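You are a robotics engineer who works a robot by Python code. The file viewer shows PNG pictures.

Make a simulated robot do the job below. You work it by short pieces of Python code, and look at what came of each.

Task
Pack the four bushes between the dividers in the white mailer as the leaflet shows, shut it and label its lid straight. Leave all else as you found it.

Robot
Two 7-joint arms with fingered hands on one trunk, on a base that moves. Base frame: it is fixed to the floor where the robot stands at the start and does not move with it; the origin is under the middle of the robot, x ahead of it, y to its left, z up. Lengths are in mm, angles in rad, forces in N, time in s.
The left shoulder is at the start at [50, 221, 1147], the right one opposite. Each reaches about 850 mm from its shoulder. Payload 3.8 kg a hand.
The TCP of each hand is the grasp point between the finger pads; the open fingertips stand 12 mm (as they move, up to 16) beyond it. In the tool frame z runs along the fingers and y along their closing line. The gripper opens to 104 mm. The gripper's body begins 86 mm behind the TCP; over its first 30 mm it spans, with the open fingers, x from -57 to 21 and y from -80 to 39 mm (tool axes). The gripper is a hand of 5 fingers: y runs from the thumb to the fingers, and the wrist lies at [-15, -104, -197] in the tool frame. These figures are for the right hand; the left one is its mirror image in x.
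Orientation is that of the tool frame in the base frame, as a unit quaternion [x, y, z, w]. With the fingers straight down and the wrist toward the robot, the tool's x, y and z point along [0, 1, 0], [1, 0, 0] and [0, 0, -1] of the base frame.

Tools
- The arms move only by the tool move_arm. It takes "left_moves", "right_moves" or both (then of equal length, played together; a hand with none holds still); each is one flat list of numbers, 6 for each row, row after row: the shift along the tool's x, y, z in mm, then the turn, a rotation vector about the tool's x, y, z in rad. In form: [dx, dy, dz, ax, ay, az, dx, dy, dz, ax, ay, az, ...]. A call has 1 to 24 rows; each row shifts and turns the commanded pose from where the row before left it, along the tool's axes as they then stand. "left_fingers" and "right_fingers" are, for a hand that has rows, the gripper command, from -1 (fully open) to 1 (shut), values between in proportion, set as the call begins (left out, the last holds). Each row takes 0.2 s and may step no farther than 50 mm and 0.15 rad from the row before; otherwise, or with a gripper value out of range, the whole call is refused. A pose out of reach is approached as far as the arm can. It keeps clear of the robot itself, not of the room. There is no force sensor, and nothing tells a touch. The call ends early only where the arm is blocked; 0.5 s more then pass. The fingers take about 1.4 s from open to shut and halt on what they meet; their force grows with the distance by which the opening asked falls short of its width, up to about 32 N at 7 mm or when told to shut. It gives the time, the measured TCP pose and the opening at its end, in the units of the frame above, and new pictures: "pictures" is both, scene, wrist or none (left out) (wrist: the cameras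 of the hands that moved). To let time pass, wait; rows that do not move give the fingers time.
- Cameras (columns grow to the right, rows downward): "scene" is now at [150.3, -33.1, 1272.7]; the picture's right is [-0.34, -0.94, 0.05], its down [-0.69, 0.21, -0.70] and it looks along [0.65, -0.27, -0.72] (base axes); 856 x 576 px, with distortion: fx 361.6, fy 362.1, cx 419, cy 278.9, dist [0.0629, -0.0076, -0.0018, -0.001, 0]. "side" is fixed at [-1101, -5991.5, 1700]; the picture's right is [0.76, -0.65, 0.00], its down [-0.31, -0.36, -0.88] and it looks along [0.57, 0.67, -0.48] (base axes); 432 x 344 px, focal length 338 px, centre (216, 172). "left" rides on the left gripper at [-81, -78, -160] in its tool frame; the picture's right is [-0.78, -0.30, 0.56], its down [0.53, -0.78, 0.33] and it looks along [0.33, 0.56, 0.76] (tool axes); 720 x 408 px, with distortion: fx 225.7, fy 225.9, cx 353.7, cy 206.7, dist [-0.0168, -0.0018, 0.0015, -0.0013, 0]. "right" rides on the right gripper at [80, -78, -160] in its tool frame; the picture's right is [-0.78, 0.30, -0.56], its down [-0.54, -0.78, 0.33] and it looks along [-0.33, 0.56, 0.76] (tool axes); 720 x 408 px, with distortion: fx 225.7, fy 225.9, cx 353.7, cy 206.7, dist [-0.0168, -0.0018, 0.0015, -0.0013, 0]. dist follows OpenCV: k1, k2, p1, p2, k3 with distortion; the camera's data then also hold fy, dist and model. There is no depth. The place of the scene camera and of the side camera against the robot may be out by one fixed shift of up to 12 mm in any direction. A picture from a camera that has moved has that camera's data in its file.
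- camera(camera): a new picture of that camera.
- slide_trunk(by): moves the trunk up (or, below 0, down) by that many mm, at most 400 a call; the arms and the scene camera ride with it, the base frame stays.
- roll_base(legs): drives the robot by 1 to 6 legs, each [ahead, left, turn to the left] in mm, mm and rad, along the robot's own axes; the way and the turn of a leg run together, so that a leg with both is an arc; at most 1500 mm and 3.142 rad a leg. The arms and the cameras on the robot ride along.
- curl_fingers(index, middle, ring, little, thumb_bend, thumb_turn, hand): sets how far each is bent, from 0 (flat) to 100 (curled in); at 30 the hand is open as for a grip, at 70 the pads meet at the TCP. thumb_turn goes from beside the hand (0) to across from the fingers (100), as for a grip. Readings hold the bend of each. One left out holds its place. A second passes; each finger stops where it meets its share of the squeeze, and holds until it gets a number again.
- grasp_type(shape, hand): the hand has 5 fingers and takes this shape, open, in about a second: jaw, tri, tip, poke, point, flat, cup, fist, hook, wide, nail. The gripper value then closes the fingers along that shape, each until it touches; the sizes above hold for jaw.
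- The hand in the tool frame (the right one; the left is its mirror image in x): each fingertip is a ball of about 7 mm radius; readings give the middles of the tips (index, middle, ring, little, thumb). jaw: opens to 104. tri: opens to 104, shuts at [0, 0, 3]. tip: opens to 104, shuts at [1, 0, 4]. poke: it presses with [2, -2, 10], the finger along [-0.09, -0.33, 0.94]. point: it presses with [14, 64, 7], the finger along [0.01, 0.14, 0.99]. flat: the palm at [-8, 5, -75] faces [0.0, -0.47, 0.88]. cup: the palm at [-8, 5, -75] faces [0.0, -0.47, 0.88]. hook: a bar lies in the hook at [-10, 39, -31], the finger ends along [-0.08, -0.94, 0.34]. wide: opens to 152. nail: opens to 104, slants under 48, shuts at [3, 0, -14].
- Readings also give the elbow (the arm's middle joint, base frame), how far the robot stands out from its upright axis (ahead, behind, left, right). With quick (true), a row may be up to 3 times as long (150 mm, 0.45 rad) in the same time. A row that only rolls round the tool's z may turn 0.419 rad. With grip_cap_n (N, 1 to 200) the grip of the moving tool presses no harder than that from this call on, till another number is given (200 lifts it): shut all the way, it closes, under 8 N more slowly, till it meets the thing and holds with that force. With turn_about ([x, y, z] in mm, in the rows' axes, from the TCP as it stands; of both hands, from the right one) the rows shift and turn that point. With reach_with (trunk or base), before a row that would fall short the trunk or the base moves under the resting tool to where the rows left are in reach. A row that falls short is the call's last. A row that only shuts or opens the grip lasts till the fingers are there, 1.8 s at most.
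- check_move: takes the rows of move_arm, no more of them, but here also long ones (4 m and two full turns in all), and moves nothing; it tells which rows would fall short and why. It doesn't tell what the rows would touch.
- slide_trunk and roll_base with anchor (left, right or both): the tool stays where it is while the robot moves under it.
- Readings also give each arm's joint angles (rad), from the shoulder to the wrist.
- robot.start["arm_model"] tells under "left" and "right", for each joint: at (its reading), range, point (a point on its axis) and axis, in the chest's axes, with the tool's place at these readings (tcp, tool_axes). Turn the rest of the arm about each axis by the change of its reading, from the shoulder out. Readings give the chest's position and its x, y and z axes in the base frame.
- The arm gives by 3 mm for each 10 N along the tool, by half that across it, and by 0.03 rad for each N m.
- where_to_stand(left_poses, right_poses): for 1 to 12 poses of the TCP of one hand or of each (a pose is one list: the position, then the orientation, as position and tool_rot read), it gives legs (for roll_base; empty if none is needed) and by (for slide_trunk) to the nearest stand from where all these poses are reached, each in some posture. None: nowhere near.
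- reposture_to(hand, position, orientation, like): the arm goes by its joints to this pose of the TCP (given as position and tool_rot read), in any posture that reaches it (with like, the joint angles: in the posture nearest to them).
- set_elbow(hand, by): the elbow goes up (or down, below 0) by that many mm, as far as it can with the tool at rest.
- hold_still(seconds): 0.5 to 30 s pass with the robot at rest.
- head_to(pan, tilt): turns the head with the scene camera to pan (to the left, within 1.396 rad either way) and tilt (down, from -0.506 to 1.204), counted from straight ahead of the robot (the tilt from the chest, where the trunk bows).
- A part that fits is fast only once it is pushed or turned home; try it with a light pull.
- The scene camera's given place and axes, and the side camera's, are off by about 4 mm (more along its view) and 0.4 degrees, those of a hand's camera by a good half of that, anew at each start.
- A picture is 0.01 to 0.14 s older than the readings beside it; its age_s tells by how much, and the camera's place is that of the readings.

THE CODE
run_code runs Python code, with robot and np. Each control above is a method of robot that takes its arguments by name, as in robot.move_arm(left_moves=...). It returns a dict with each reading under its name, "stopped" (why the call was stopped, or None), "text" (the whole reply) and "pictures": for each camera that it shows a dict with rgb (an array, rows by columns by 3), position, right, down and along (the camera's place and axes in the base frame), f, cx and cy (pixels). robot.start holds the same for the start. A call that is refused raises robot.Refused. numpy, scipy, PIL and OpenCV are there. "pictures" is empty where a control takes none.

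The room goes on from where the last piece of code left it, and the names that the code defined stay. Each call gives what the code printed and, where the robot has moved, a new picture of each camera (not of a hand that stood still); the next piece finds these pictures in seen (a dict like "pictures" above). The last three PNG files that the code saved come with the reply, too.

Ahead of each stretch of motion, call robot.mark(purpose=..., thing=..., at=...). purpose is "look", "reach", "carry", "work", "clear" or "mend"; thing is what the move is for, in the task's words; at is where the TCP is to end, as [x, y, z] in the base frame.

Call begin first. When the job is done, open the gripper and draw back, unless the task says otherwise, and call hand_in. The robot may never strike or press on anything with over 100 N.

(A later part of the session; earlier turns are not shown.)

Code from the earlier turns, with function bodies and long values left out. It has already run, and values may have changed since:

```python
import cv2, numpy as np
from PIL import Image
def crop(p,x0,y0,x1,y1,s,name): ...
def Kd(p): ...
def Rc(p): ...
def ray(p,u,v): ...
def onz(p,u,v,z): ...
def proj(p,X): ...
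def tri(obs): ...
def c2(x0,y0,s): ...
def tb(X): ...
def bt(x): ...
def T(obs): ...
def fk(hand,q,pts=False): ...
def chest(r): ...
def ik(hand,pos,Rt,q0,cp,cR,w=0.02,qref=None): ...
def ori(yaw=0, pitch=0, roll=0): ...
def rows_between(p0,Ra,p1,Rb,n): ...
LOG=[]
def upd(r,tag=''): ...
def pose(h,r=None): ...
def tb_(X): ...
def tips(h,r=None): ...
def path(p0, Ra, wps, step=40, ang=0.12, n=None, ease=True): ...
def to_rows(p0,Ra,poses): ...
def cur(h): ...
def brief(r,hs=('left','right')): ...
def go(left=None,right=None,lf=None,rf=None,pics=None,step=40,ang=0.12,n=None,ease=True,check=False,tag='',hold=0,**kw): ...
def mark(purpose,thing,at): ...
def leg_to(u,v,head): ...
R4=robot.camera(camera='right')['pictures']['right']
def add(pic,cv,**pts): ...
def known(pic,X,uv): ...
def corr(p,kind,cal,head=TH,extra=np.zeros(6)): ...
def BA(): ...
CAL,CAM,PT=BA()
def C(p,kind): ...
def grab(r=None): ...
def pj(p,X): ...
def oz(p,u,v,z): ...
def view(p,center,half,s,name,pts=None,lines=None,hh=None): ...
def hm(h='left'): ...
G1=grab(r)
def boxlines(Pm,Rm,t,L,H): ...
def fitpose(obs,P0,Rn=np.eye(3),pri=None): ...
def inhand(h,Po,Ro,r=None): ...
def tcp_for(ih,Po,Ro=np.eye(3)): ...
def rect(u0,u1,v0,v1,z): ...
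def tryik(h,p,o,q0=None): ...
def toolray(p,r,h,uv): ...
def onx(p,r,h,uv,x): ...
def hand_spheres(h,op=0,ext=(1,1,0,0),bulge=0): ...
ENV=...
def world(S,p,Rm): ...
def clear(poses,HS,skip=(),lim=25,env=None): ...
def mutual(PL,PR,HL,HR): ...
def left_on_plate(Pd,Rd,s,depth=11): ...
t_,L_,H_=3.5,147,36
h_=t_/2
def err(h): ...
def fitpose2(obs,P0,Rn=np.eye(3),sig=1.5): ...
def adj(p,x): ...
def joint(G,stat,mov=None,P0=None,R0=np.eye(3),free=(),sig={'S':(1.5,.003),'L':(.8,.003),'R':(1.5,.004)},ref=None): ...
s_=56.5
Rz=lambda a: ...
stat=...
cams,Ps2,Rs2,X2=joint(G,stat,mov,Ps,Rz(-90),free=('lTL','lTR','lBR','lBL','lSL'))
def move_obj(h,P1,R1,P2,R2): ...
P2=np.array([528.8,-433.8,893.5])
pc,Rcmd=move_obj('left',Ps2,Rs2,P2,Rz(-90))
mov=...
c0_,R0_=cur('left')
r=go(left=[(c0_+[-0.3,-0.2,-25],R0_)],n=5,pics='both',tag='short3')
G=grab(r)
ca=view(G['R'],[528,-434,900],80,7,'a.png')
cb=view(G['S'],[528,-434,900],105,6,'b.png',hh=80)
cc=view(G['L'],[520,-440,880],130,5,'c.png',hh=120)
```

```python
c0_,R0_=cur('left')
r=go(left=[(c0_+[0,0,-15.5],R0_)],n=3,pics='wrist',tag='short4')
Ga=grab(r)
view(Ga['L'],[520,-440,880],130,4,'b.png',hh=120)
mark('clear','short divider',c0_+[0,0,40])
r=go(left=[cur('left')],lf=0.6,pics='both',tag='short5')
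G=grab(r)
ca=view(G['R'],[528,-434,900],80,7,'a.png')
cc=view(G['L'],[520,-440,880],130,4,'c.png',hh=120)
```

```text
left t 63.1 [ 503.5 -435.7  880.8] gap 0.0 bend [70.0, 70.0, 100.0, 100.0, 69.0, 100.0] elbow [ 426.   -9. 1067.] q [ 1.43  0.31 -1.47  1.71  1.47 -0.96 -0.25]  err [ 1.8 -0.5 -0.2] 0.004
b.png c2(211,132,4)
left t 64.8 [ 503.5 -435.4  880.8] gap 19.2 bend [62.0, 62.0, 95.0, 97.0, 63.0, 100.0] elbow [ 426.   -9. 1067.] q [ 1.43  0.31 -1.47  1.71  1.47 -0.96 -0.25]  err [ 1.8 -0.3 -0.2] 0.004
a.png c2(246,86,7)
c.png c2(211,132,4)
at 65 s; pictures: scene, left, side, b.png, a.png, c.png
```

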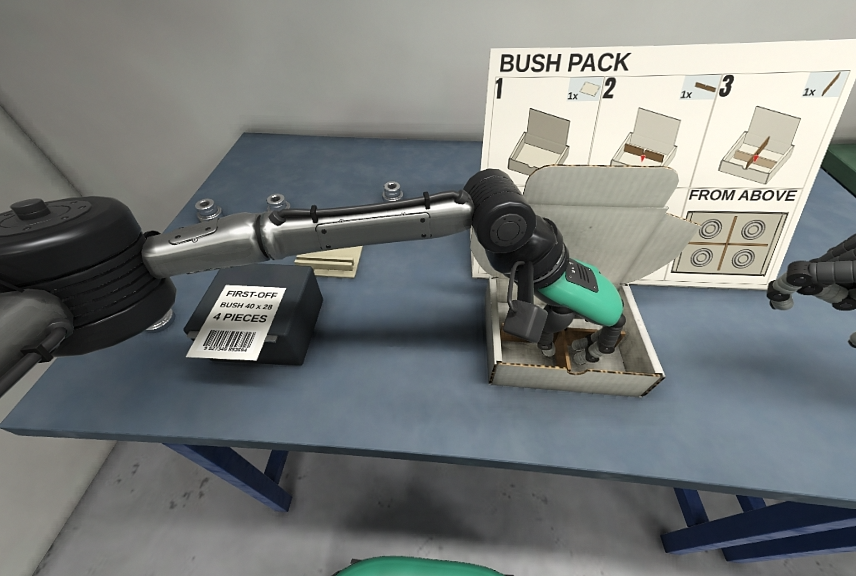

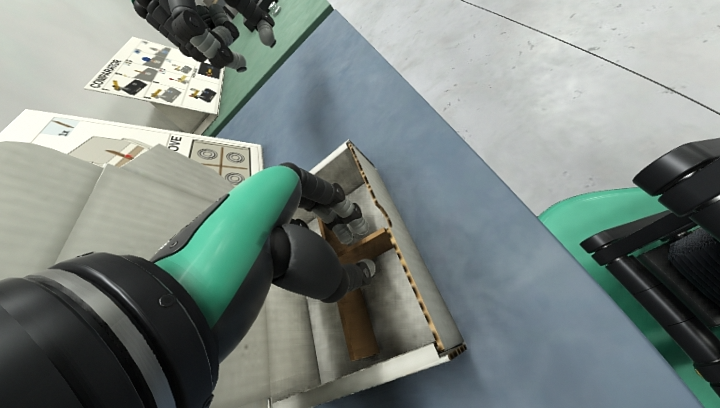

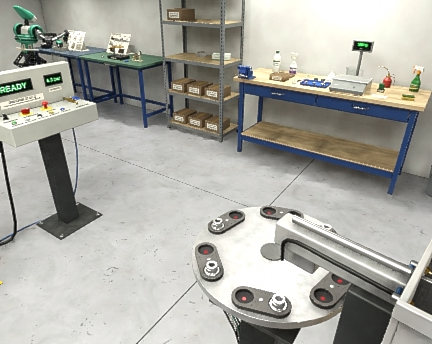

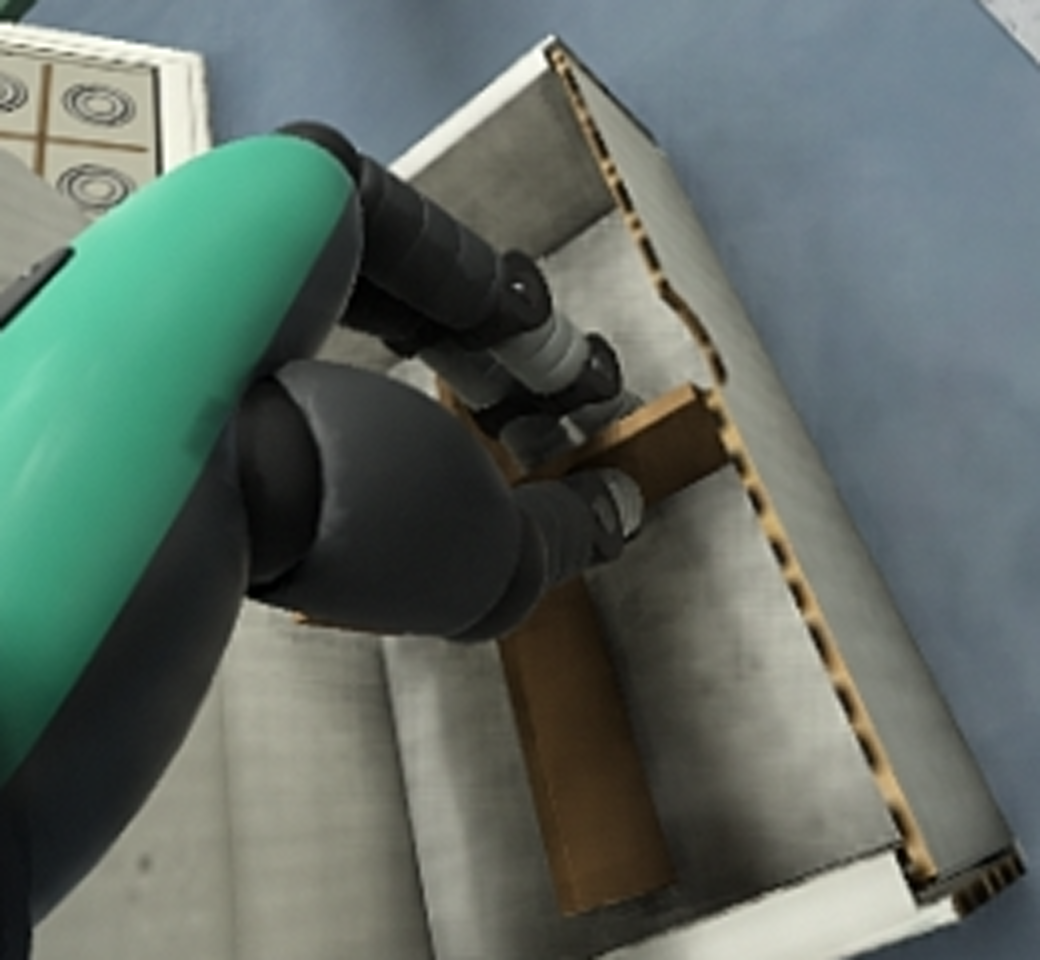

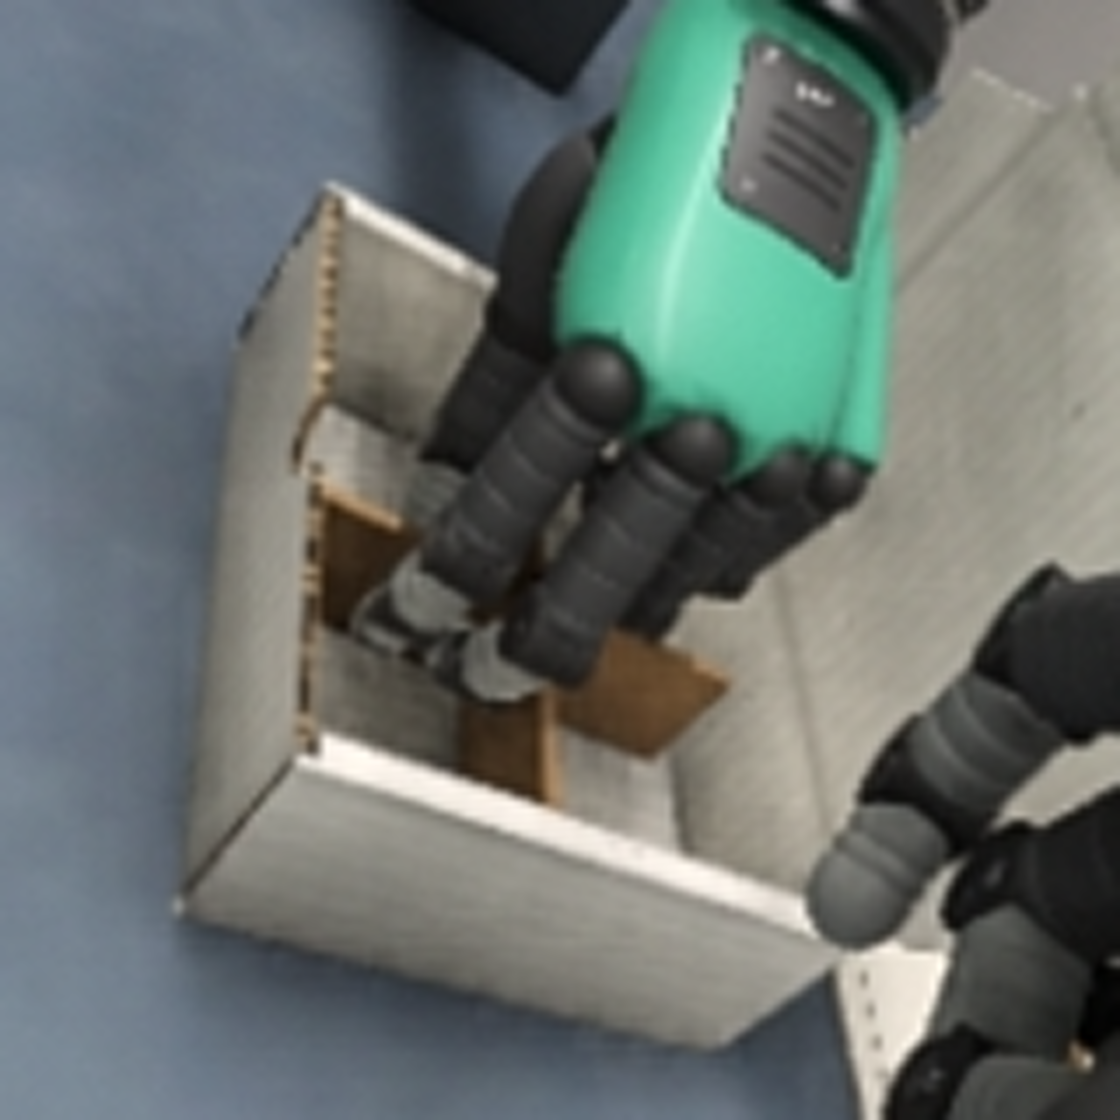

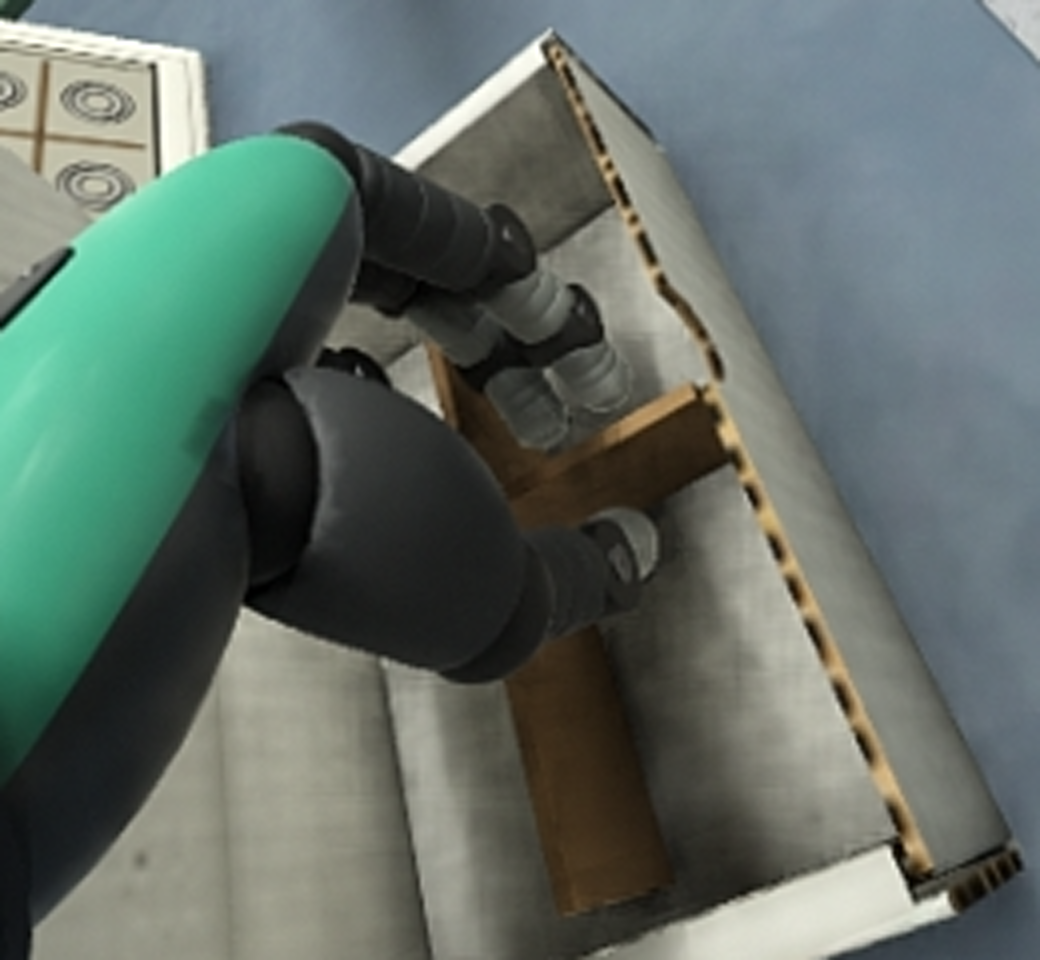

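```python
def viewhand(p,h,HS,r,half,s,name,center=None,only=('f0','f1','th','f2','f3')):
    pp,Rm=pose(h,r);W=world(HS[0],pp,Rm)
    c=pj(p,center if center is not None else pp+Rm@np.array([0,0,-40]))[0];H,Wd=p['rgb'].shape[:2]
    x0=int(np.clip(c[0]-half,0,Wd-2*half));y0=int(np.clip(c[1]-half,0,H-2*half))
    im=cv2.resize(p['rgb'][y0:y0+2*half,x0:x0+2*half],None,fx=s,fy=s,interpolation=cv2.INTER_CUBIC)
    im=(255*(im/255.)**0.6).astype(np.uint8)
    for part,col in zip(only,[(255,0,0),(255,255,0),(0,255,255),(255,0,255),(0,0,255),(0,255,0),(255,128,0),(255,255,255)]):
        m=np.zeros(im.shape[:2],np.uint8)
        for w_,n in zip(W,HS[1]):
            if n!=part: continue
            d=np.random.RandomState(0).randn(80,3);d/=np.linalg.norm(d,axis=1)[:,None]
            q=((pj(p,w_[:3]+d*w_[3])-[x0,y0]+.5)*s).astype(np.int32);cv2.fillConvexPoly(m,cv2.convexHull(q),255)
        cs_,_=cv2.findContours(m,cv2.RETR_EXTERNAL,cv2.CHAIN_APPROX_NONE);cv2.drawContours(im,cs_,-1,col,1)
    Image.fromarray(im).save(name);print(name,x0,y0,s)
rr=L_('hand1');viewhand(C(rr['pictures']['scene'],'S'),'left',hand_spheres('left',29.6),rr,90,7,'a.png')
rr=L_('pre_nail');viewhand(C(rr['pictures']['right'],'R'),'left',hand_spheres('left',29.6),rr,130,4,'b.png')
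# leaflet plan view
src=np.float32([c2(0,0,4)(*q) for q in [(1156,628),(1415,807),(1291,941),(1043,795)]])
K_,d_=Kd(R4);und=cv2.undistort(R4['rgb'],K_,d_);srcu=cv2.undistortPoints(src[None],K_,d_,P=K_)[0]
Hm=cv2.getPerspectiveTransform(srcu,np.float32([[50,50],[50+900,50],[950,50+645],[50,695]]))
Image.fromarray(cv2.warpPerspective(und,Hm,(1000,745),flags=cv2.INTER_CUBIC)).save('c.png')
```

```text
Traceback (most recent call last):
  File "code48", line 16, in <module>
    rr=L_('hand1');viewhand(C(rr['pictures']['scene'],'S'),'left',hand_spheres('left',29.6),rr,90,7,'a.png')
TypeError: 'int' object is not callable
at 65 s; pictures: none, as the robot has not moved
```

```python
def getlog(tag): return [x for tt,x in LOG if tt==tag][-1]
rr=getlog('hand1');viewhand(C(rr['pictures']['scene'],'S'),'left',hand_spheres('left',29.6),rr,90,7,'a.png')
rr=getlog('pre_nail');viewhand(C(rr['pictures']['right'],'R'),'left',hand_spheres('left',29.6),rr,130,4,'b.png')
src=np.float32([c2(0,0,4)(*q) for q in [(1156,628),(1415,807),(1291,941),(1043,795)]])
K_,d_=Kd(R4);und=cv2.undistort(R4['rgb'],K_,d_);srcu=cv2.undistortPoints(src[None],K_,d_,P=K_)[0]
Hm=cv2.getPerspectiveTransform(srcu,np.float32([[50,50],[50+900,50],[950,50+645],[50,695]]))
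Image.fromarray(cv2.warpPerspective(und,Hm,(1000,745),flags=cv2.INTER_CUBIC)).save('c.png')
```

```text
a.png 264 152 7
b.png 460 1 4
Traceback (most recent call last):
  File "code49", line 7, in <module>
    Hm=cv2.getPerspectiveTransform(srcu,np.float32([[50,50],[50+900,50],[950,50+645],[50,695]]))
cv2.error: OpenCV(4.12.0) /io/opencv/modules/imgproc/src/imgwarp.cpp:3565: error: (-215:Assertion failed) src.checkVector(2, CV_32F) == 4 && dst.checkVector(2, CV_32F) == 4 in function 'getPerspectiveTransform'
at 65 s; pictures: a.png, b.png
```

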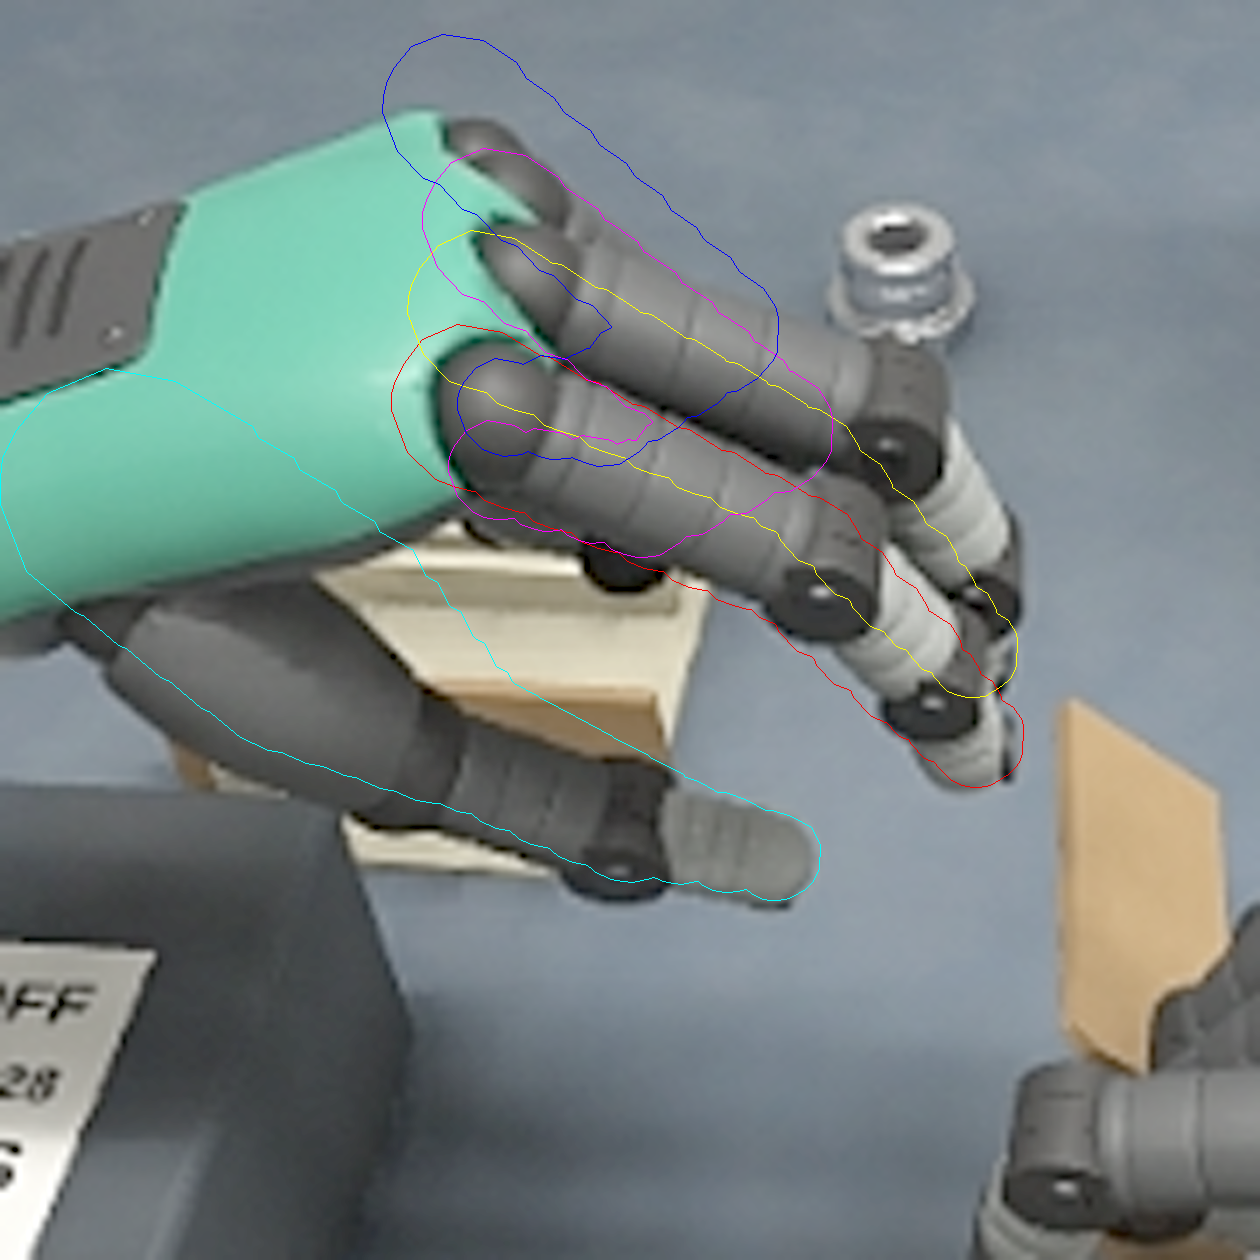

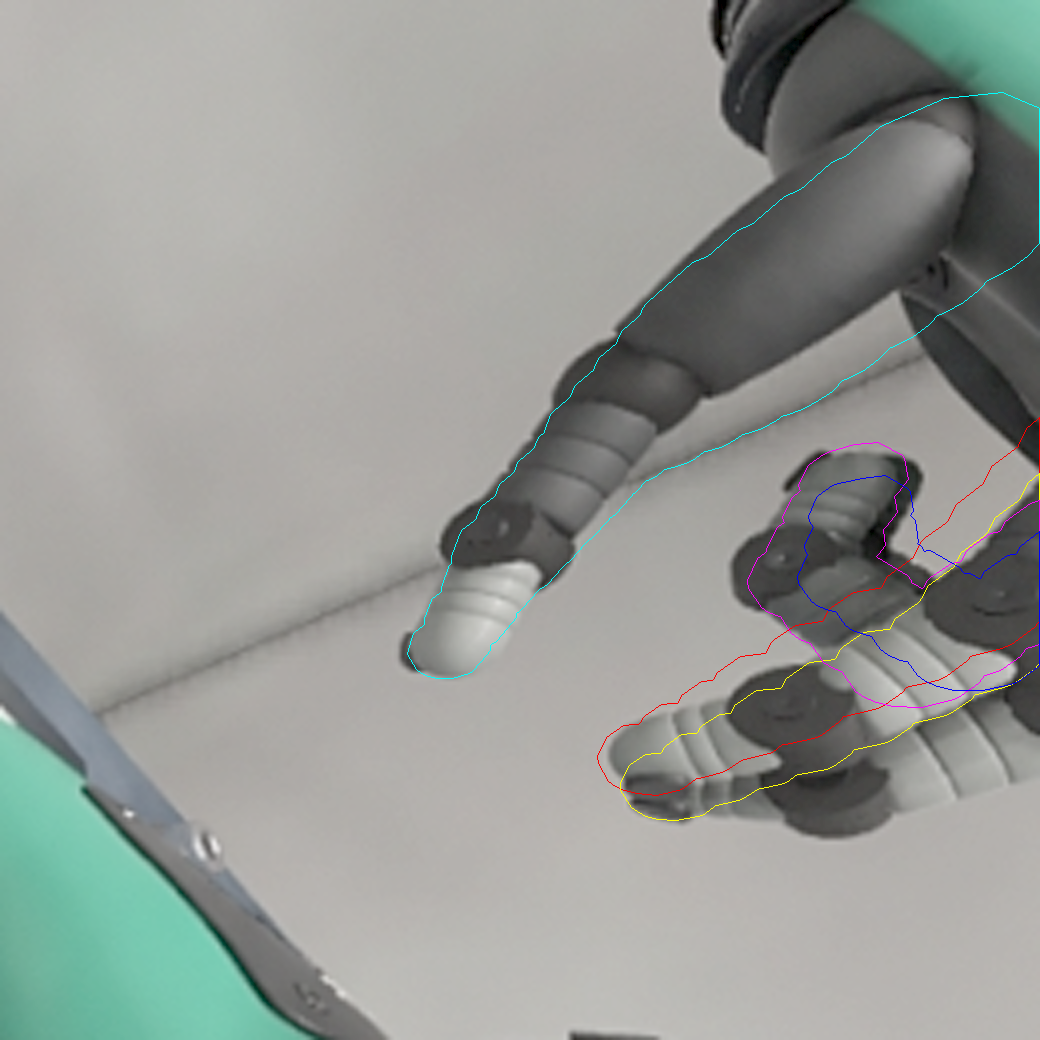

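```python
Hm=cv2.getPerspectiveTransform(np.float32(cv2.undistortPoints(src[None],K_,d_,P=K_).reshape(4,2)),np.float32([[50,50],[950,50],[950,695],[50,695]]))
Image.fromarray(cv2.warpPerspective(und,Hm,(1000,745),flags=cv2.INTER_CUBIC)).save('c.png')
ENV.pop('short',None)
ENV.update(long=([527,-507.5,851],[530.6,-360,890.5]),shortd=([472.5,-435.6,851],[585.5,-432,890.5]),wallL=([464,-353.5,851],[593,-343,905.5]),wallR=([464,-523,851],[593,-513.7,905.5]),wallB=([590.5,-523,851],[593,-343,905.5]),lid=([590.5,-512,905],[594,-356,1076]))
def tip_spheres(h,op):
    S,nm=hand_spheres(h,op,(1,0,0,0),2.5);S=S.copy();sg=1 if h=='left' else -1
    for i,n in enumerate(nm):
        if n=='f0': S[i,0]+=sg*7*np.clip((S[i,2]+82)/85,0,1)
    return S,nm
HT=tip_spheres('left',33)
CELL={'FL':(497,-393.5),'FR':(497,-474.5),'BL':(560.5,-393.5),'BR':(560.5,-474.5)}
def tcp_bush(base,Rm,hp=22.5): return np.array([base[0],base[1],base[2]+hp])-Rm@np.array([0,0,3.3])
envb={k:v for k,v in ENV.items() if k in('long','shortd','wallL','wallR','wallB','wallF','lid','flaps')}
for c,(u,v) in CELL.items():
    res=[]
    for yaw in range(-135,65,5):
        for roll in (0,10,20,25,30,35,40,-10):
            Rm=ori(yaw,0,roll);p=tcp_bush([u,v,854.5],Rm)
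            cl=clear([(p,Rm)],HT,env=envb,lim=30);m=min((x[0]-(6 if k in('lid','flaps') else 0)) for k,x in cl.items())
            res.append((m,yaw,roll,{k:x[:2] for k,x in cl.items() if x[0]<m+8}))
    res.sort(key=lambda x:-x[0]);print(c)
    seen_=[]
    for x in res:
        if any(abs(x[1]-y[1])<25 and abs(x[2]-y[2])<15 for y in seen_):continue
        seen_.append(x);print('  ',x)
        if len(seen_)>=5:break
```

```text
FL
   (0.9000000000000004, 60, 10, {'wallF': (5.6, 'th'), 'wallL': (7.4, 'f0'), 'lid': (7.9, 'cam'), 'flaps': (6.9, 'cam'), 'long': (2.3, 'f0'), 'shortd': (1.3, 'th')})
   (0.2, -55, 0, {'wallF': (0.8, 'th'), 'wallL': (0.2, 'th'), 'long': (6.7, 'f0'), 'shortd': (4.5, 'f0')})
   (-0.8, -70, 20, {'wallF': (-0.6, 'th'), 'wallL': (-0.2, 'th'), 'shortd': (-0.8, 'f0')})
   (-2.5, -110, 0, {'wallL': (-2.5, 'th'), 'shortd': (3.2, 'f0')})
   (-3.8, -80, 35, {'wallF': (-3.8, 'th'), 'wallL': (-2.8, 'th'), 'shortd': (-1.8, 'f0')})
FR
   (2.5, -55, -10, {'wallF': (4.0, 'th'), 'wallR': (5.1, 'f0'), 'long': (4.3, 'f0'), 'shortd': (2.5, 'th')})
   (0.4, -110, 10, {'wallF': (1.6, 'f0'), 'wallR': (2.8, 'f0'), 'shortd': (0.4, 'th')})
   (-0.5, 60, 0, {'wallF': (0.9, 'th'), 'wallR': (-0.5, 'th'), 'long': (4.9, 'f0'), 'shortd': (6.0, 'f0')})
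   (-1.6, -85, 0, {'wallR': (-1.6, 'f0'), 'shortd': (0.3, 'th')})
   (-1.8, -95, 25, {'wallF': (-0.3, 'f0'), 'wallR': (-1.1, 'f0'), 'shortd': (-1.8, 'th')})
BL
   (-1.8, -75, 30, {'wallL': (-1.1, 'th'), 'lid': (5.1, 'f3'), 'flaps': (4.6, 'f3'), 'long': (2.0, 'th'), 'shortd': (-1.8, 'f0')})
   (-3.1, 55, -10, {'wallB': (4.3, 'f0'), 'wallL': (-3.1, 'f2'), 'lid': (3.4, 'f0'), 'flaps': (2.9, 'f0'), 'long': (1.3, 'th')})
   (-5.2, -50, 35, {'lid': (2.1, 'f3'), 'flaps': (1.6, 'f3'), 'long': (-5.2, 'th'), 'shortd': (-2.4, 'f0')})
   (-5.8, -110, 20, {'wallL': (-5.8, 'th')})
   (-8.3, -135, 35, {'wallL': (-8.1, 'th'), 'long': (-8.3, 'f0')})
BR
   (-0.40000000000000036, 60, -10, {'wallB': (6.7, 'f0'), 'wallR': (1.9, 'th'), 'lid': (6.1, 'f0'), 'flaps': (5.6, 'f0'), 'long': (2.9, 'th'), 'shortd': (4.6, 'f0')})
   (-1.8, -95, 25, {'wallR': (-1.1, 'f0'), 'shortd': (-1.8, 'th')})
   (-4.1, -120, 35, {'long': (-3.9, 'f0'), 'shortd': (-4.1, 'th')})
   (-4.4, -95, 40, {'wallR': (-1.7, 'f0'), 'long': (0.9, 'f0'), 'shortd': (-4.4, 'th')})
   (-7.4, -70, 30, {'wallR': (-7.4, 'f0'), 'long': (-0.1, 'th')})
at 65 s; pictures: c.png
```

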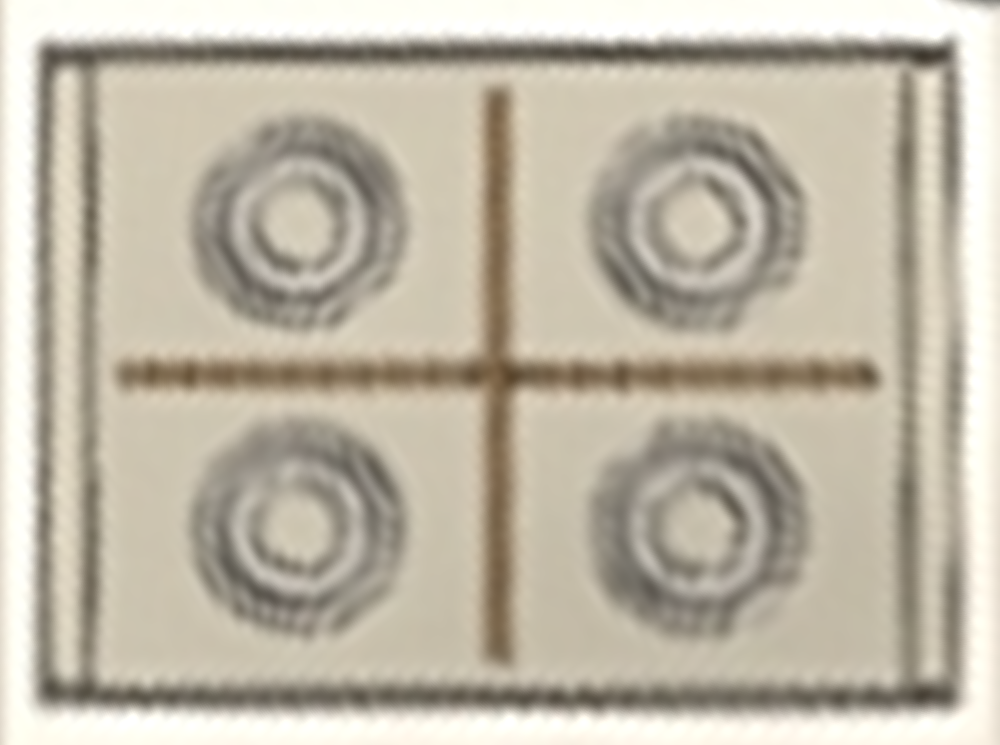

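```python
def circ(c,rad,z): return [[c[0]+rad*np.cos(t),c[1]+rad*np.sin(t),z] for t in np.linspace(0,2*np.pi,25)]
def bushl(c,z0=851.5,rt=14.5): return [circ(c,rt,z0+28),circ(c,7.5,z0+28),circ(c,20,z0)]
view(G1['L'],PT['b4']-[0,0,12],35,14,'a.png',lines=bushl(PT['b4']))
view(CAM['S4'],PT['b3']-[0,0,12],28,18,'b.png',lines=bushl(PT['b3']))
view(CAM['L2'],PT['b3']-[0,0,12],28,18,'c.png',lines=bushl(PT['b3']))
```

```text
a.png c2(373,68,14)
b.png c2(126,286,18)
c.png c2(386,349,18)
at 65 s; pictures: a.png, b.png, c.png
```

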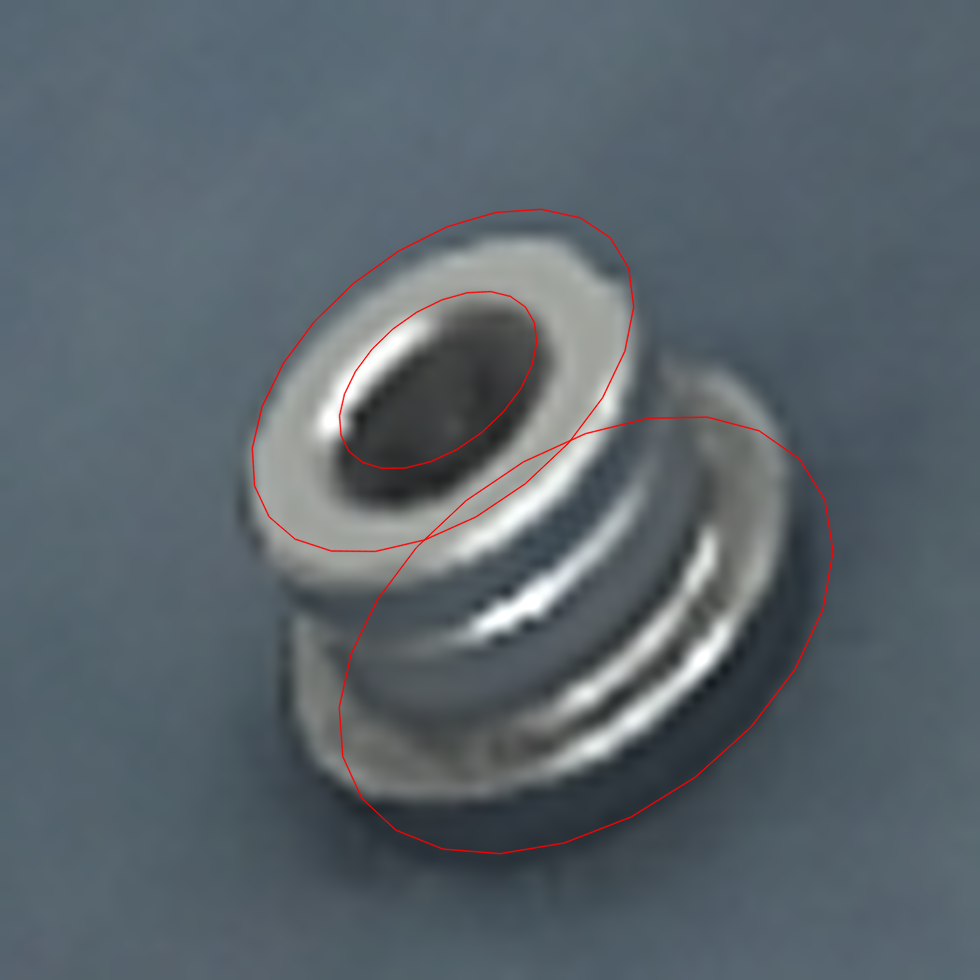

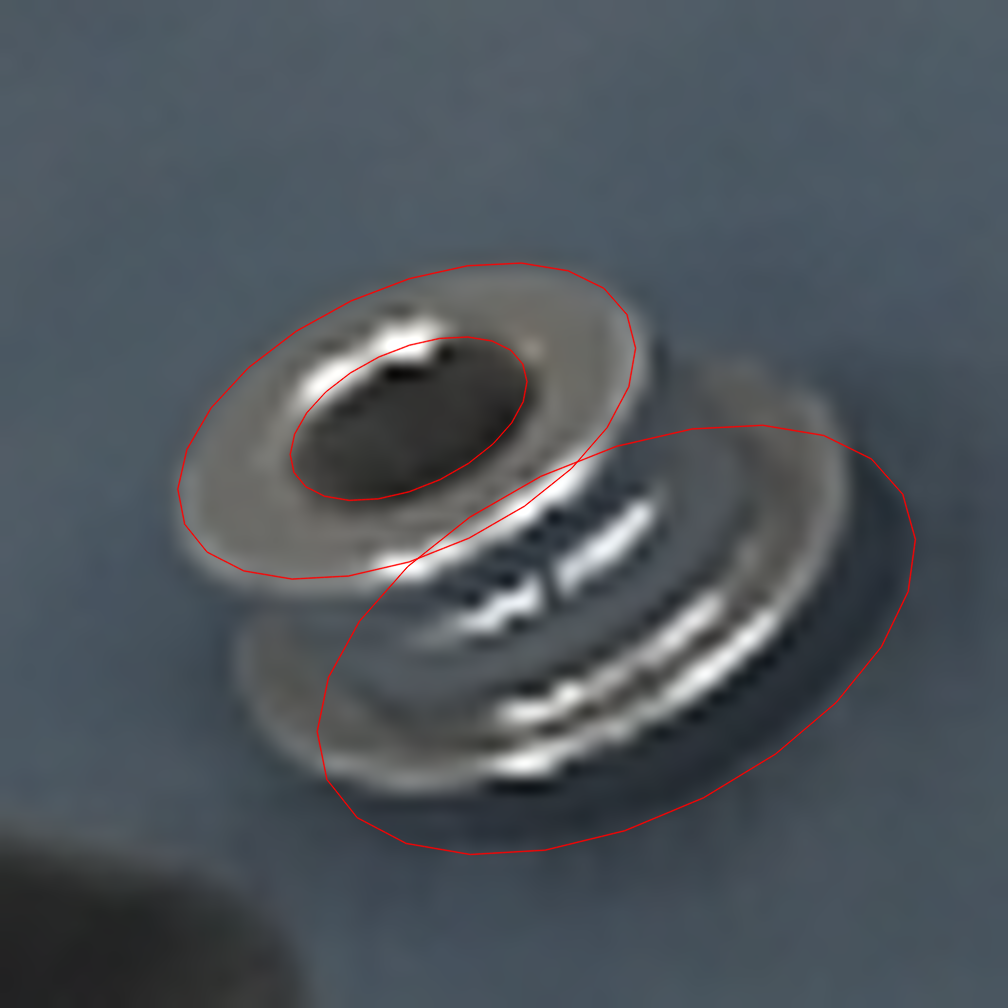

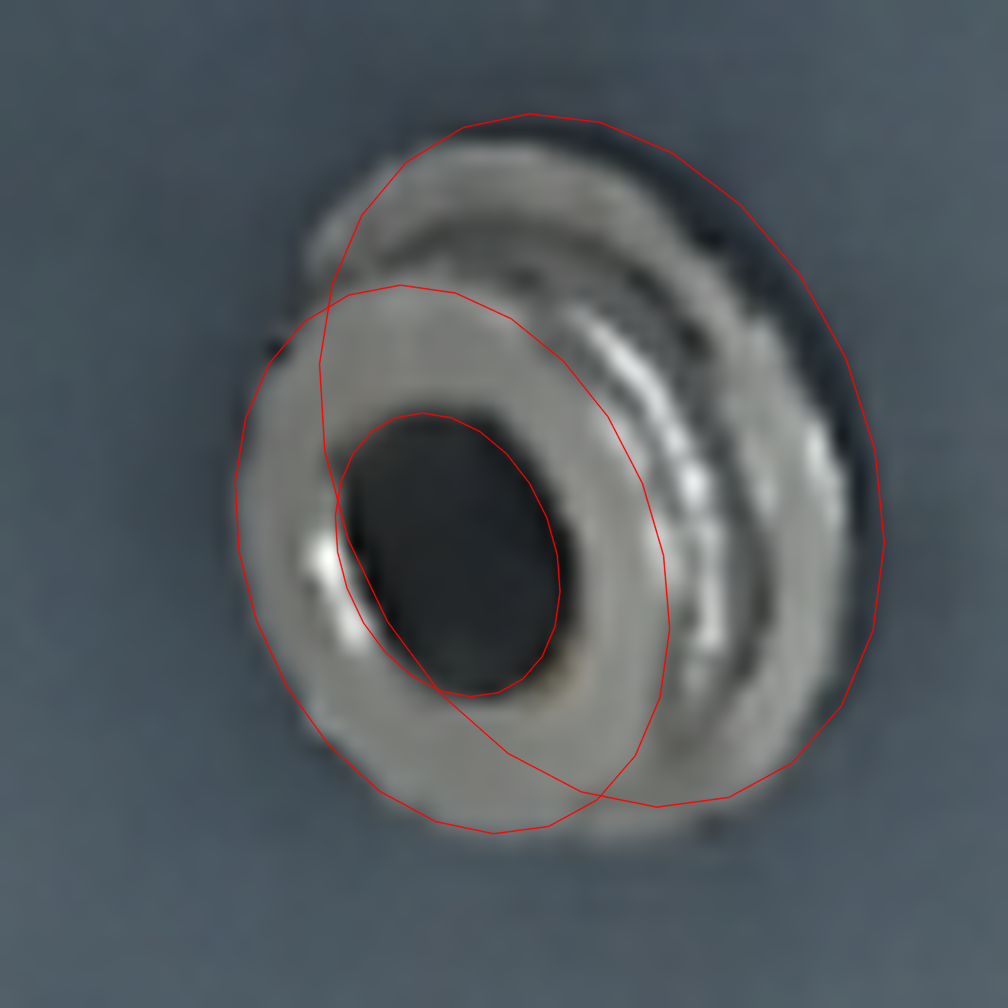

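```python
HT=tip_spheres('left',32)
from scipy.optimize import differential_evolution
def cl_all(p,Rm,HS,env):
    W=world(HS[0],p,Rm);out={}
    for n,(lo,hi) in env.items():
        q=np.maximum(np.array(lo)-W[:,:3],W[:,:3]-np.array(hi));out[n]=(np.linalg.norm(np.maximum(q,0),axis=1)+np.minimum(q.max(1),0)-W[:,3]).min()
    return out
PLAN={}
for c,(u,v) in CELL.items():
    def f(x):
        Rm=ori(x[0],0,x[1]);cl=cl_all(tcp_bush([u+x[2],v+x[3],855.3],Rm,23),Rm,HT,envb)
        return -min(d-(4 if k in('lid','flaps') else 0) for k,d in cl.items())+0.05*np.hypot(x[2],x[3])
    s=differential_evolution(f,[(-125,-40),(0,38),(-3.5,3.5),(-3,3)],seed=1,maxiter=40,popsize=12,polish=False)
    x=s.x;Rm=ori(x[0],0,x[1]);PLAN[c]=x;print(c,x.round(1),{k:round(d,1) for k,d in cl_all(tcp_bush([u+x[2],v+x[3],855.3],Rm,23),Rm,HT,envb).items() if d<12})
    tryik('left',tcp_bush([u,v,855],Rm),Rm)
for b,yaw,roll in (('b2',-10,0),('b3',-20,0),('b1',-20,28),('b4',-45,28),('b4',-30,28)):
    Rm=ori(yaw,0,roll);p=tcp_bush([*PT[b][:2],851.5],Rm,23);tryik('left',p,Rm);print(b,clear([(p,Rm)],tip_spheres('left',55)))
```

```text
FL [-53.4   0.2   3.4  -2.3] {'wallF': np.float64(3.6), 'wallL': np.float64(3.6), 'long': np.float64(3.6), 'shortd': np.float64(3.6)}
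left [ 497. -394.  881.] [ 1.31  0.43 -1.42  2.04  0.84 -1.19  0.67] err 0.0 elbow [ 413.   24. 1041.] wrist [ 446. -301. 1078.]
FR [-113.9   11.     3.5   -2. ] {'wallF': np.float64(3.2), 'wallR': np.float64(3.2), 'lid': np.float64(7.2), 'long': np.float64(8.8), 'shortd': np.float64(3.1)}
left [ 496. -474.  881.] [ 1.43  0.17 -1.47  1.6   1.54 -1.   -0.71] err 0.0 elbow [ 438.  -50. 1068.] wrist [ 518. -370. 1077.]
BL [-69.   33.2   1.5   2.1] {'wallL': np.float64(0.4), 'lid': np.float64(4.9), 'flaps': np.float64(4.4), 'long': np.float64(0.4), 'shortd': np.float64(0.4)}
left [ 559. -394.  880.] [ 1.36  0.34 -1.55  1.98  0.47 -1.23  0.35] err 0.0 elbow [ 424.   -2. 1050.] wrist [ 433. -331. 1053.]
BR [-107.3   24.2   -3.    -3. ] {'wallR': np.float64(1.1), 'lid': np.float64(5.3), 'flaps': np.float64(10.6), 'long': np.float64(1.1), 'shortd': np.float64(1.1)}
left [ 559. -474.  881.] [ 1.47  0.22 -1.53  1.61  1.32 -0.81 -0.62] err 0.0 elbow [ 439.  -37. 1076.] wrist [ 526. -355. 1066.]
left [782.  24. 878.] [ 1.47  0.87 -1.4   1.2   1.31 -0.87  0.2 ] err 0.0 elbow [ 362.  133. 1101.] wrist [ 682.   57. 1075.]
b2 {'table': (15.8, 'f0', 0)}
left [531. 109. 878.] [ 1.44  1.78 -1.55  2.06  1.56 -0.68 -0.09] err 0.0 elbow [ 124.  221. 1156.] wrist [ 438.  159. 1075.]
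b3 {'table': (15.8, 'f0', 0)}
left [757. 138. 877.] [ 1.43  1.08 -1.44  1.4   0.94 -0.79  0.05] err 0.0 elbow [ 314.  173. 1105.] wrist [ 633.  100. 1058.]
b1 {'table': (15.4, 'f0', 0)}
left [ 835. -181.  877.] [ 1.54  0.4  -1.55  1.07  1.   -0.77 -0.06] err 0.0 elbow [ 432.   17. 1099.] wrist [ 705. -164. 1058.]
b4 {'table': (15.4, 'f0', 0)}
left [ 835. -181.  877.] [ 1.56  0.32 -1.59  1.02  0.83 -0.92  0.28] err 0.0 elbow [ 440.   -8. 1103.] wrist [ 705. -198. 1058.]
b4 {'table': (15.4, 'f0', 0), 'leaf2': (23.3, 'cam', 0)}
at 65 s; pictures: none, as the robot has not moved
```

```python
for c in ('FR',):
    u,v=CELL[c]
    def f(x):
        Rm=ori(x[0],0,0);cl=cl_all(tcp_bush([u+x[1],v+x[2],855.3],Rm,23),Rm,HT,envb);return -min(cl.values())+0.05*np.hypot(x[1],x[2])
    s=differential_evolution(f,[(-80,-40),(-3.5,3.5),(-3,3)],seed=1,maxiter=30,popsize=10,polish=False);print(s.x,s.fun);PLAN[c]=np.array([s.x[0],0,s.x[1],s.x[2]])
E0=np.array([1.7,-0.8,-0.2])
c0_,R0_=cur('left')
Rg=ori(-20);pg=tcp_bush([*PT['b2'][:2],851.5],Rg,23)
w=[(c0_+[0,0,28],R0_),(c0_+[-3,25,70],R0_),([530,-250,975],ori(-60)),([690,-50,975],ori(-28)),(pg-E0+[0,0,50],Rg)]
PL=path(*cur('left'),w);print(clear(PL,hand_spheres('left',20)))
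mark('reach','bush',pg)
r=go(left=w,tag='b2a')
r=upd(robot.grasp_type(shape='tip',hand='left'));hm()
G=grab()
ca=view(G['R'],[528,-434,890],80,7,'a.png')
cb=view(G['S'],[528,-434,890],105,6,'b.png',hh=80)
cc=view(G['L'],PT['b2'],90,6,'c.png',lines=bushl(PT['b2'],rt=15),pts=tips('left'))
```

```text
[-55.05184102   3.24402837   1.66372094] -4.08456185122242
{'wallF': (19.3, 'f0', 0), 'lid': (17.4, 'wrist', 0), 'long': (12.3, 'f1', 0), 'shortd': (11.4, 'th', 0), 'flaps': (22.7, 'f3', 4)}
left t 68.7 [781.   23.5 929.7] gap 19.2 bend [62.0, 62.0, 95.0, 96.0, 63.0, 100.0] elbow [ 362.  131. 1114.] q [ 1.52  0.87 -1.31  1.16  1.47 -0.98 -0.09]  err [ 0.8 -1.   1.7] 0.003
tip [31.0, 91.0, 95.0, 96.0, 30.0, 98.0] [[-0.9, 57.6, 2.9], [9.2, -2.6, -43.9], [24.4, -6.8, -54.9], [35.7, -7.9, -62.6], [0.1, -58.9, 2.1]] 103.5
a.png c2(243,89,7)
b.png c2(459,247,6)
c.png c2(294,167,6)
at 70 s; pictures: scene, left, side, a.png, b.png, c.png
```

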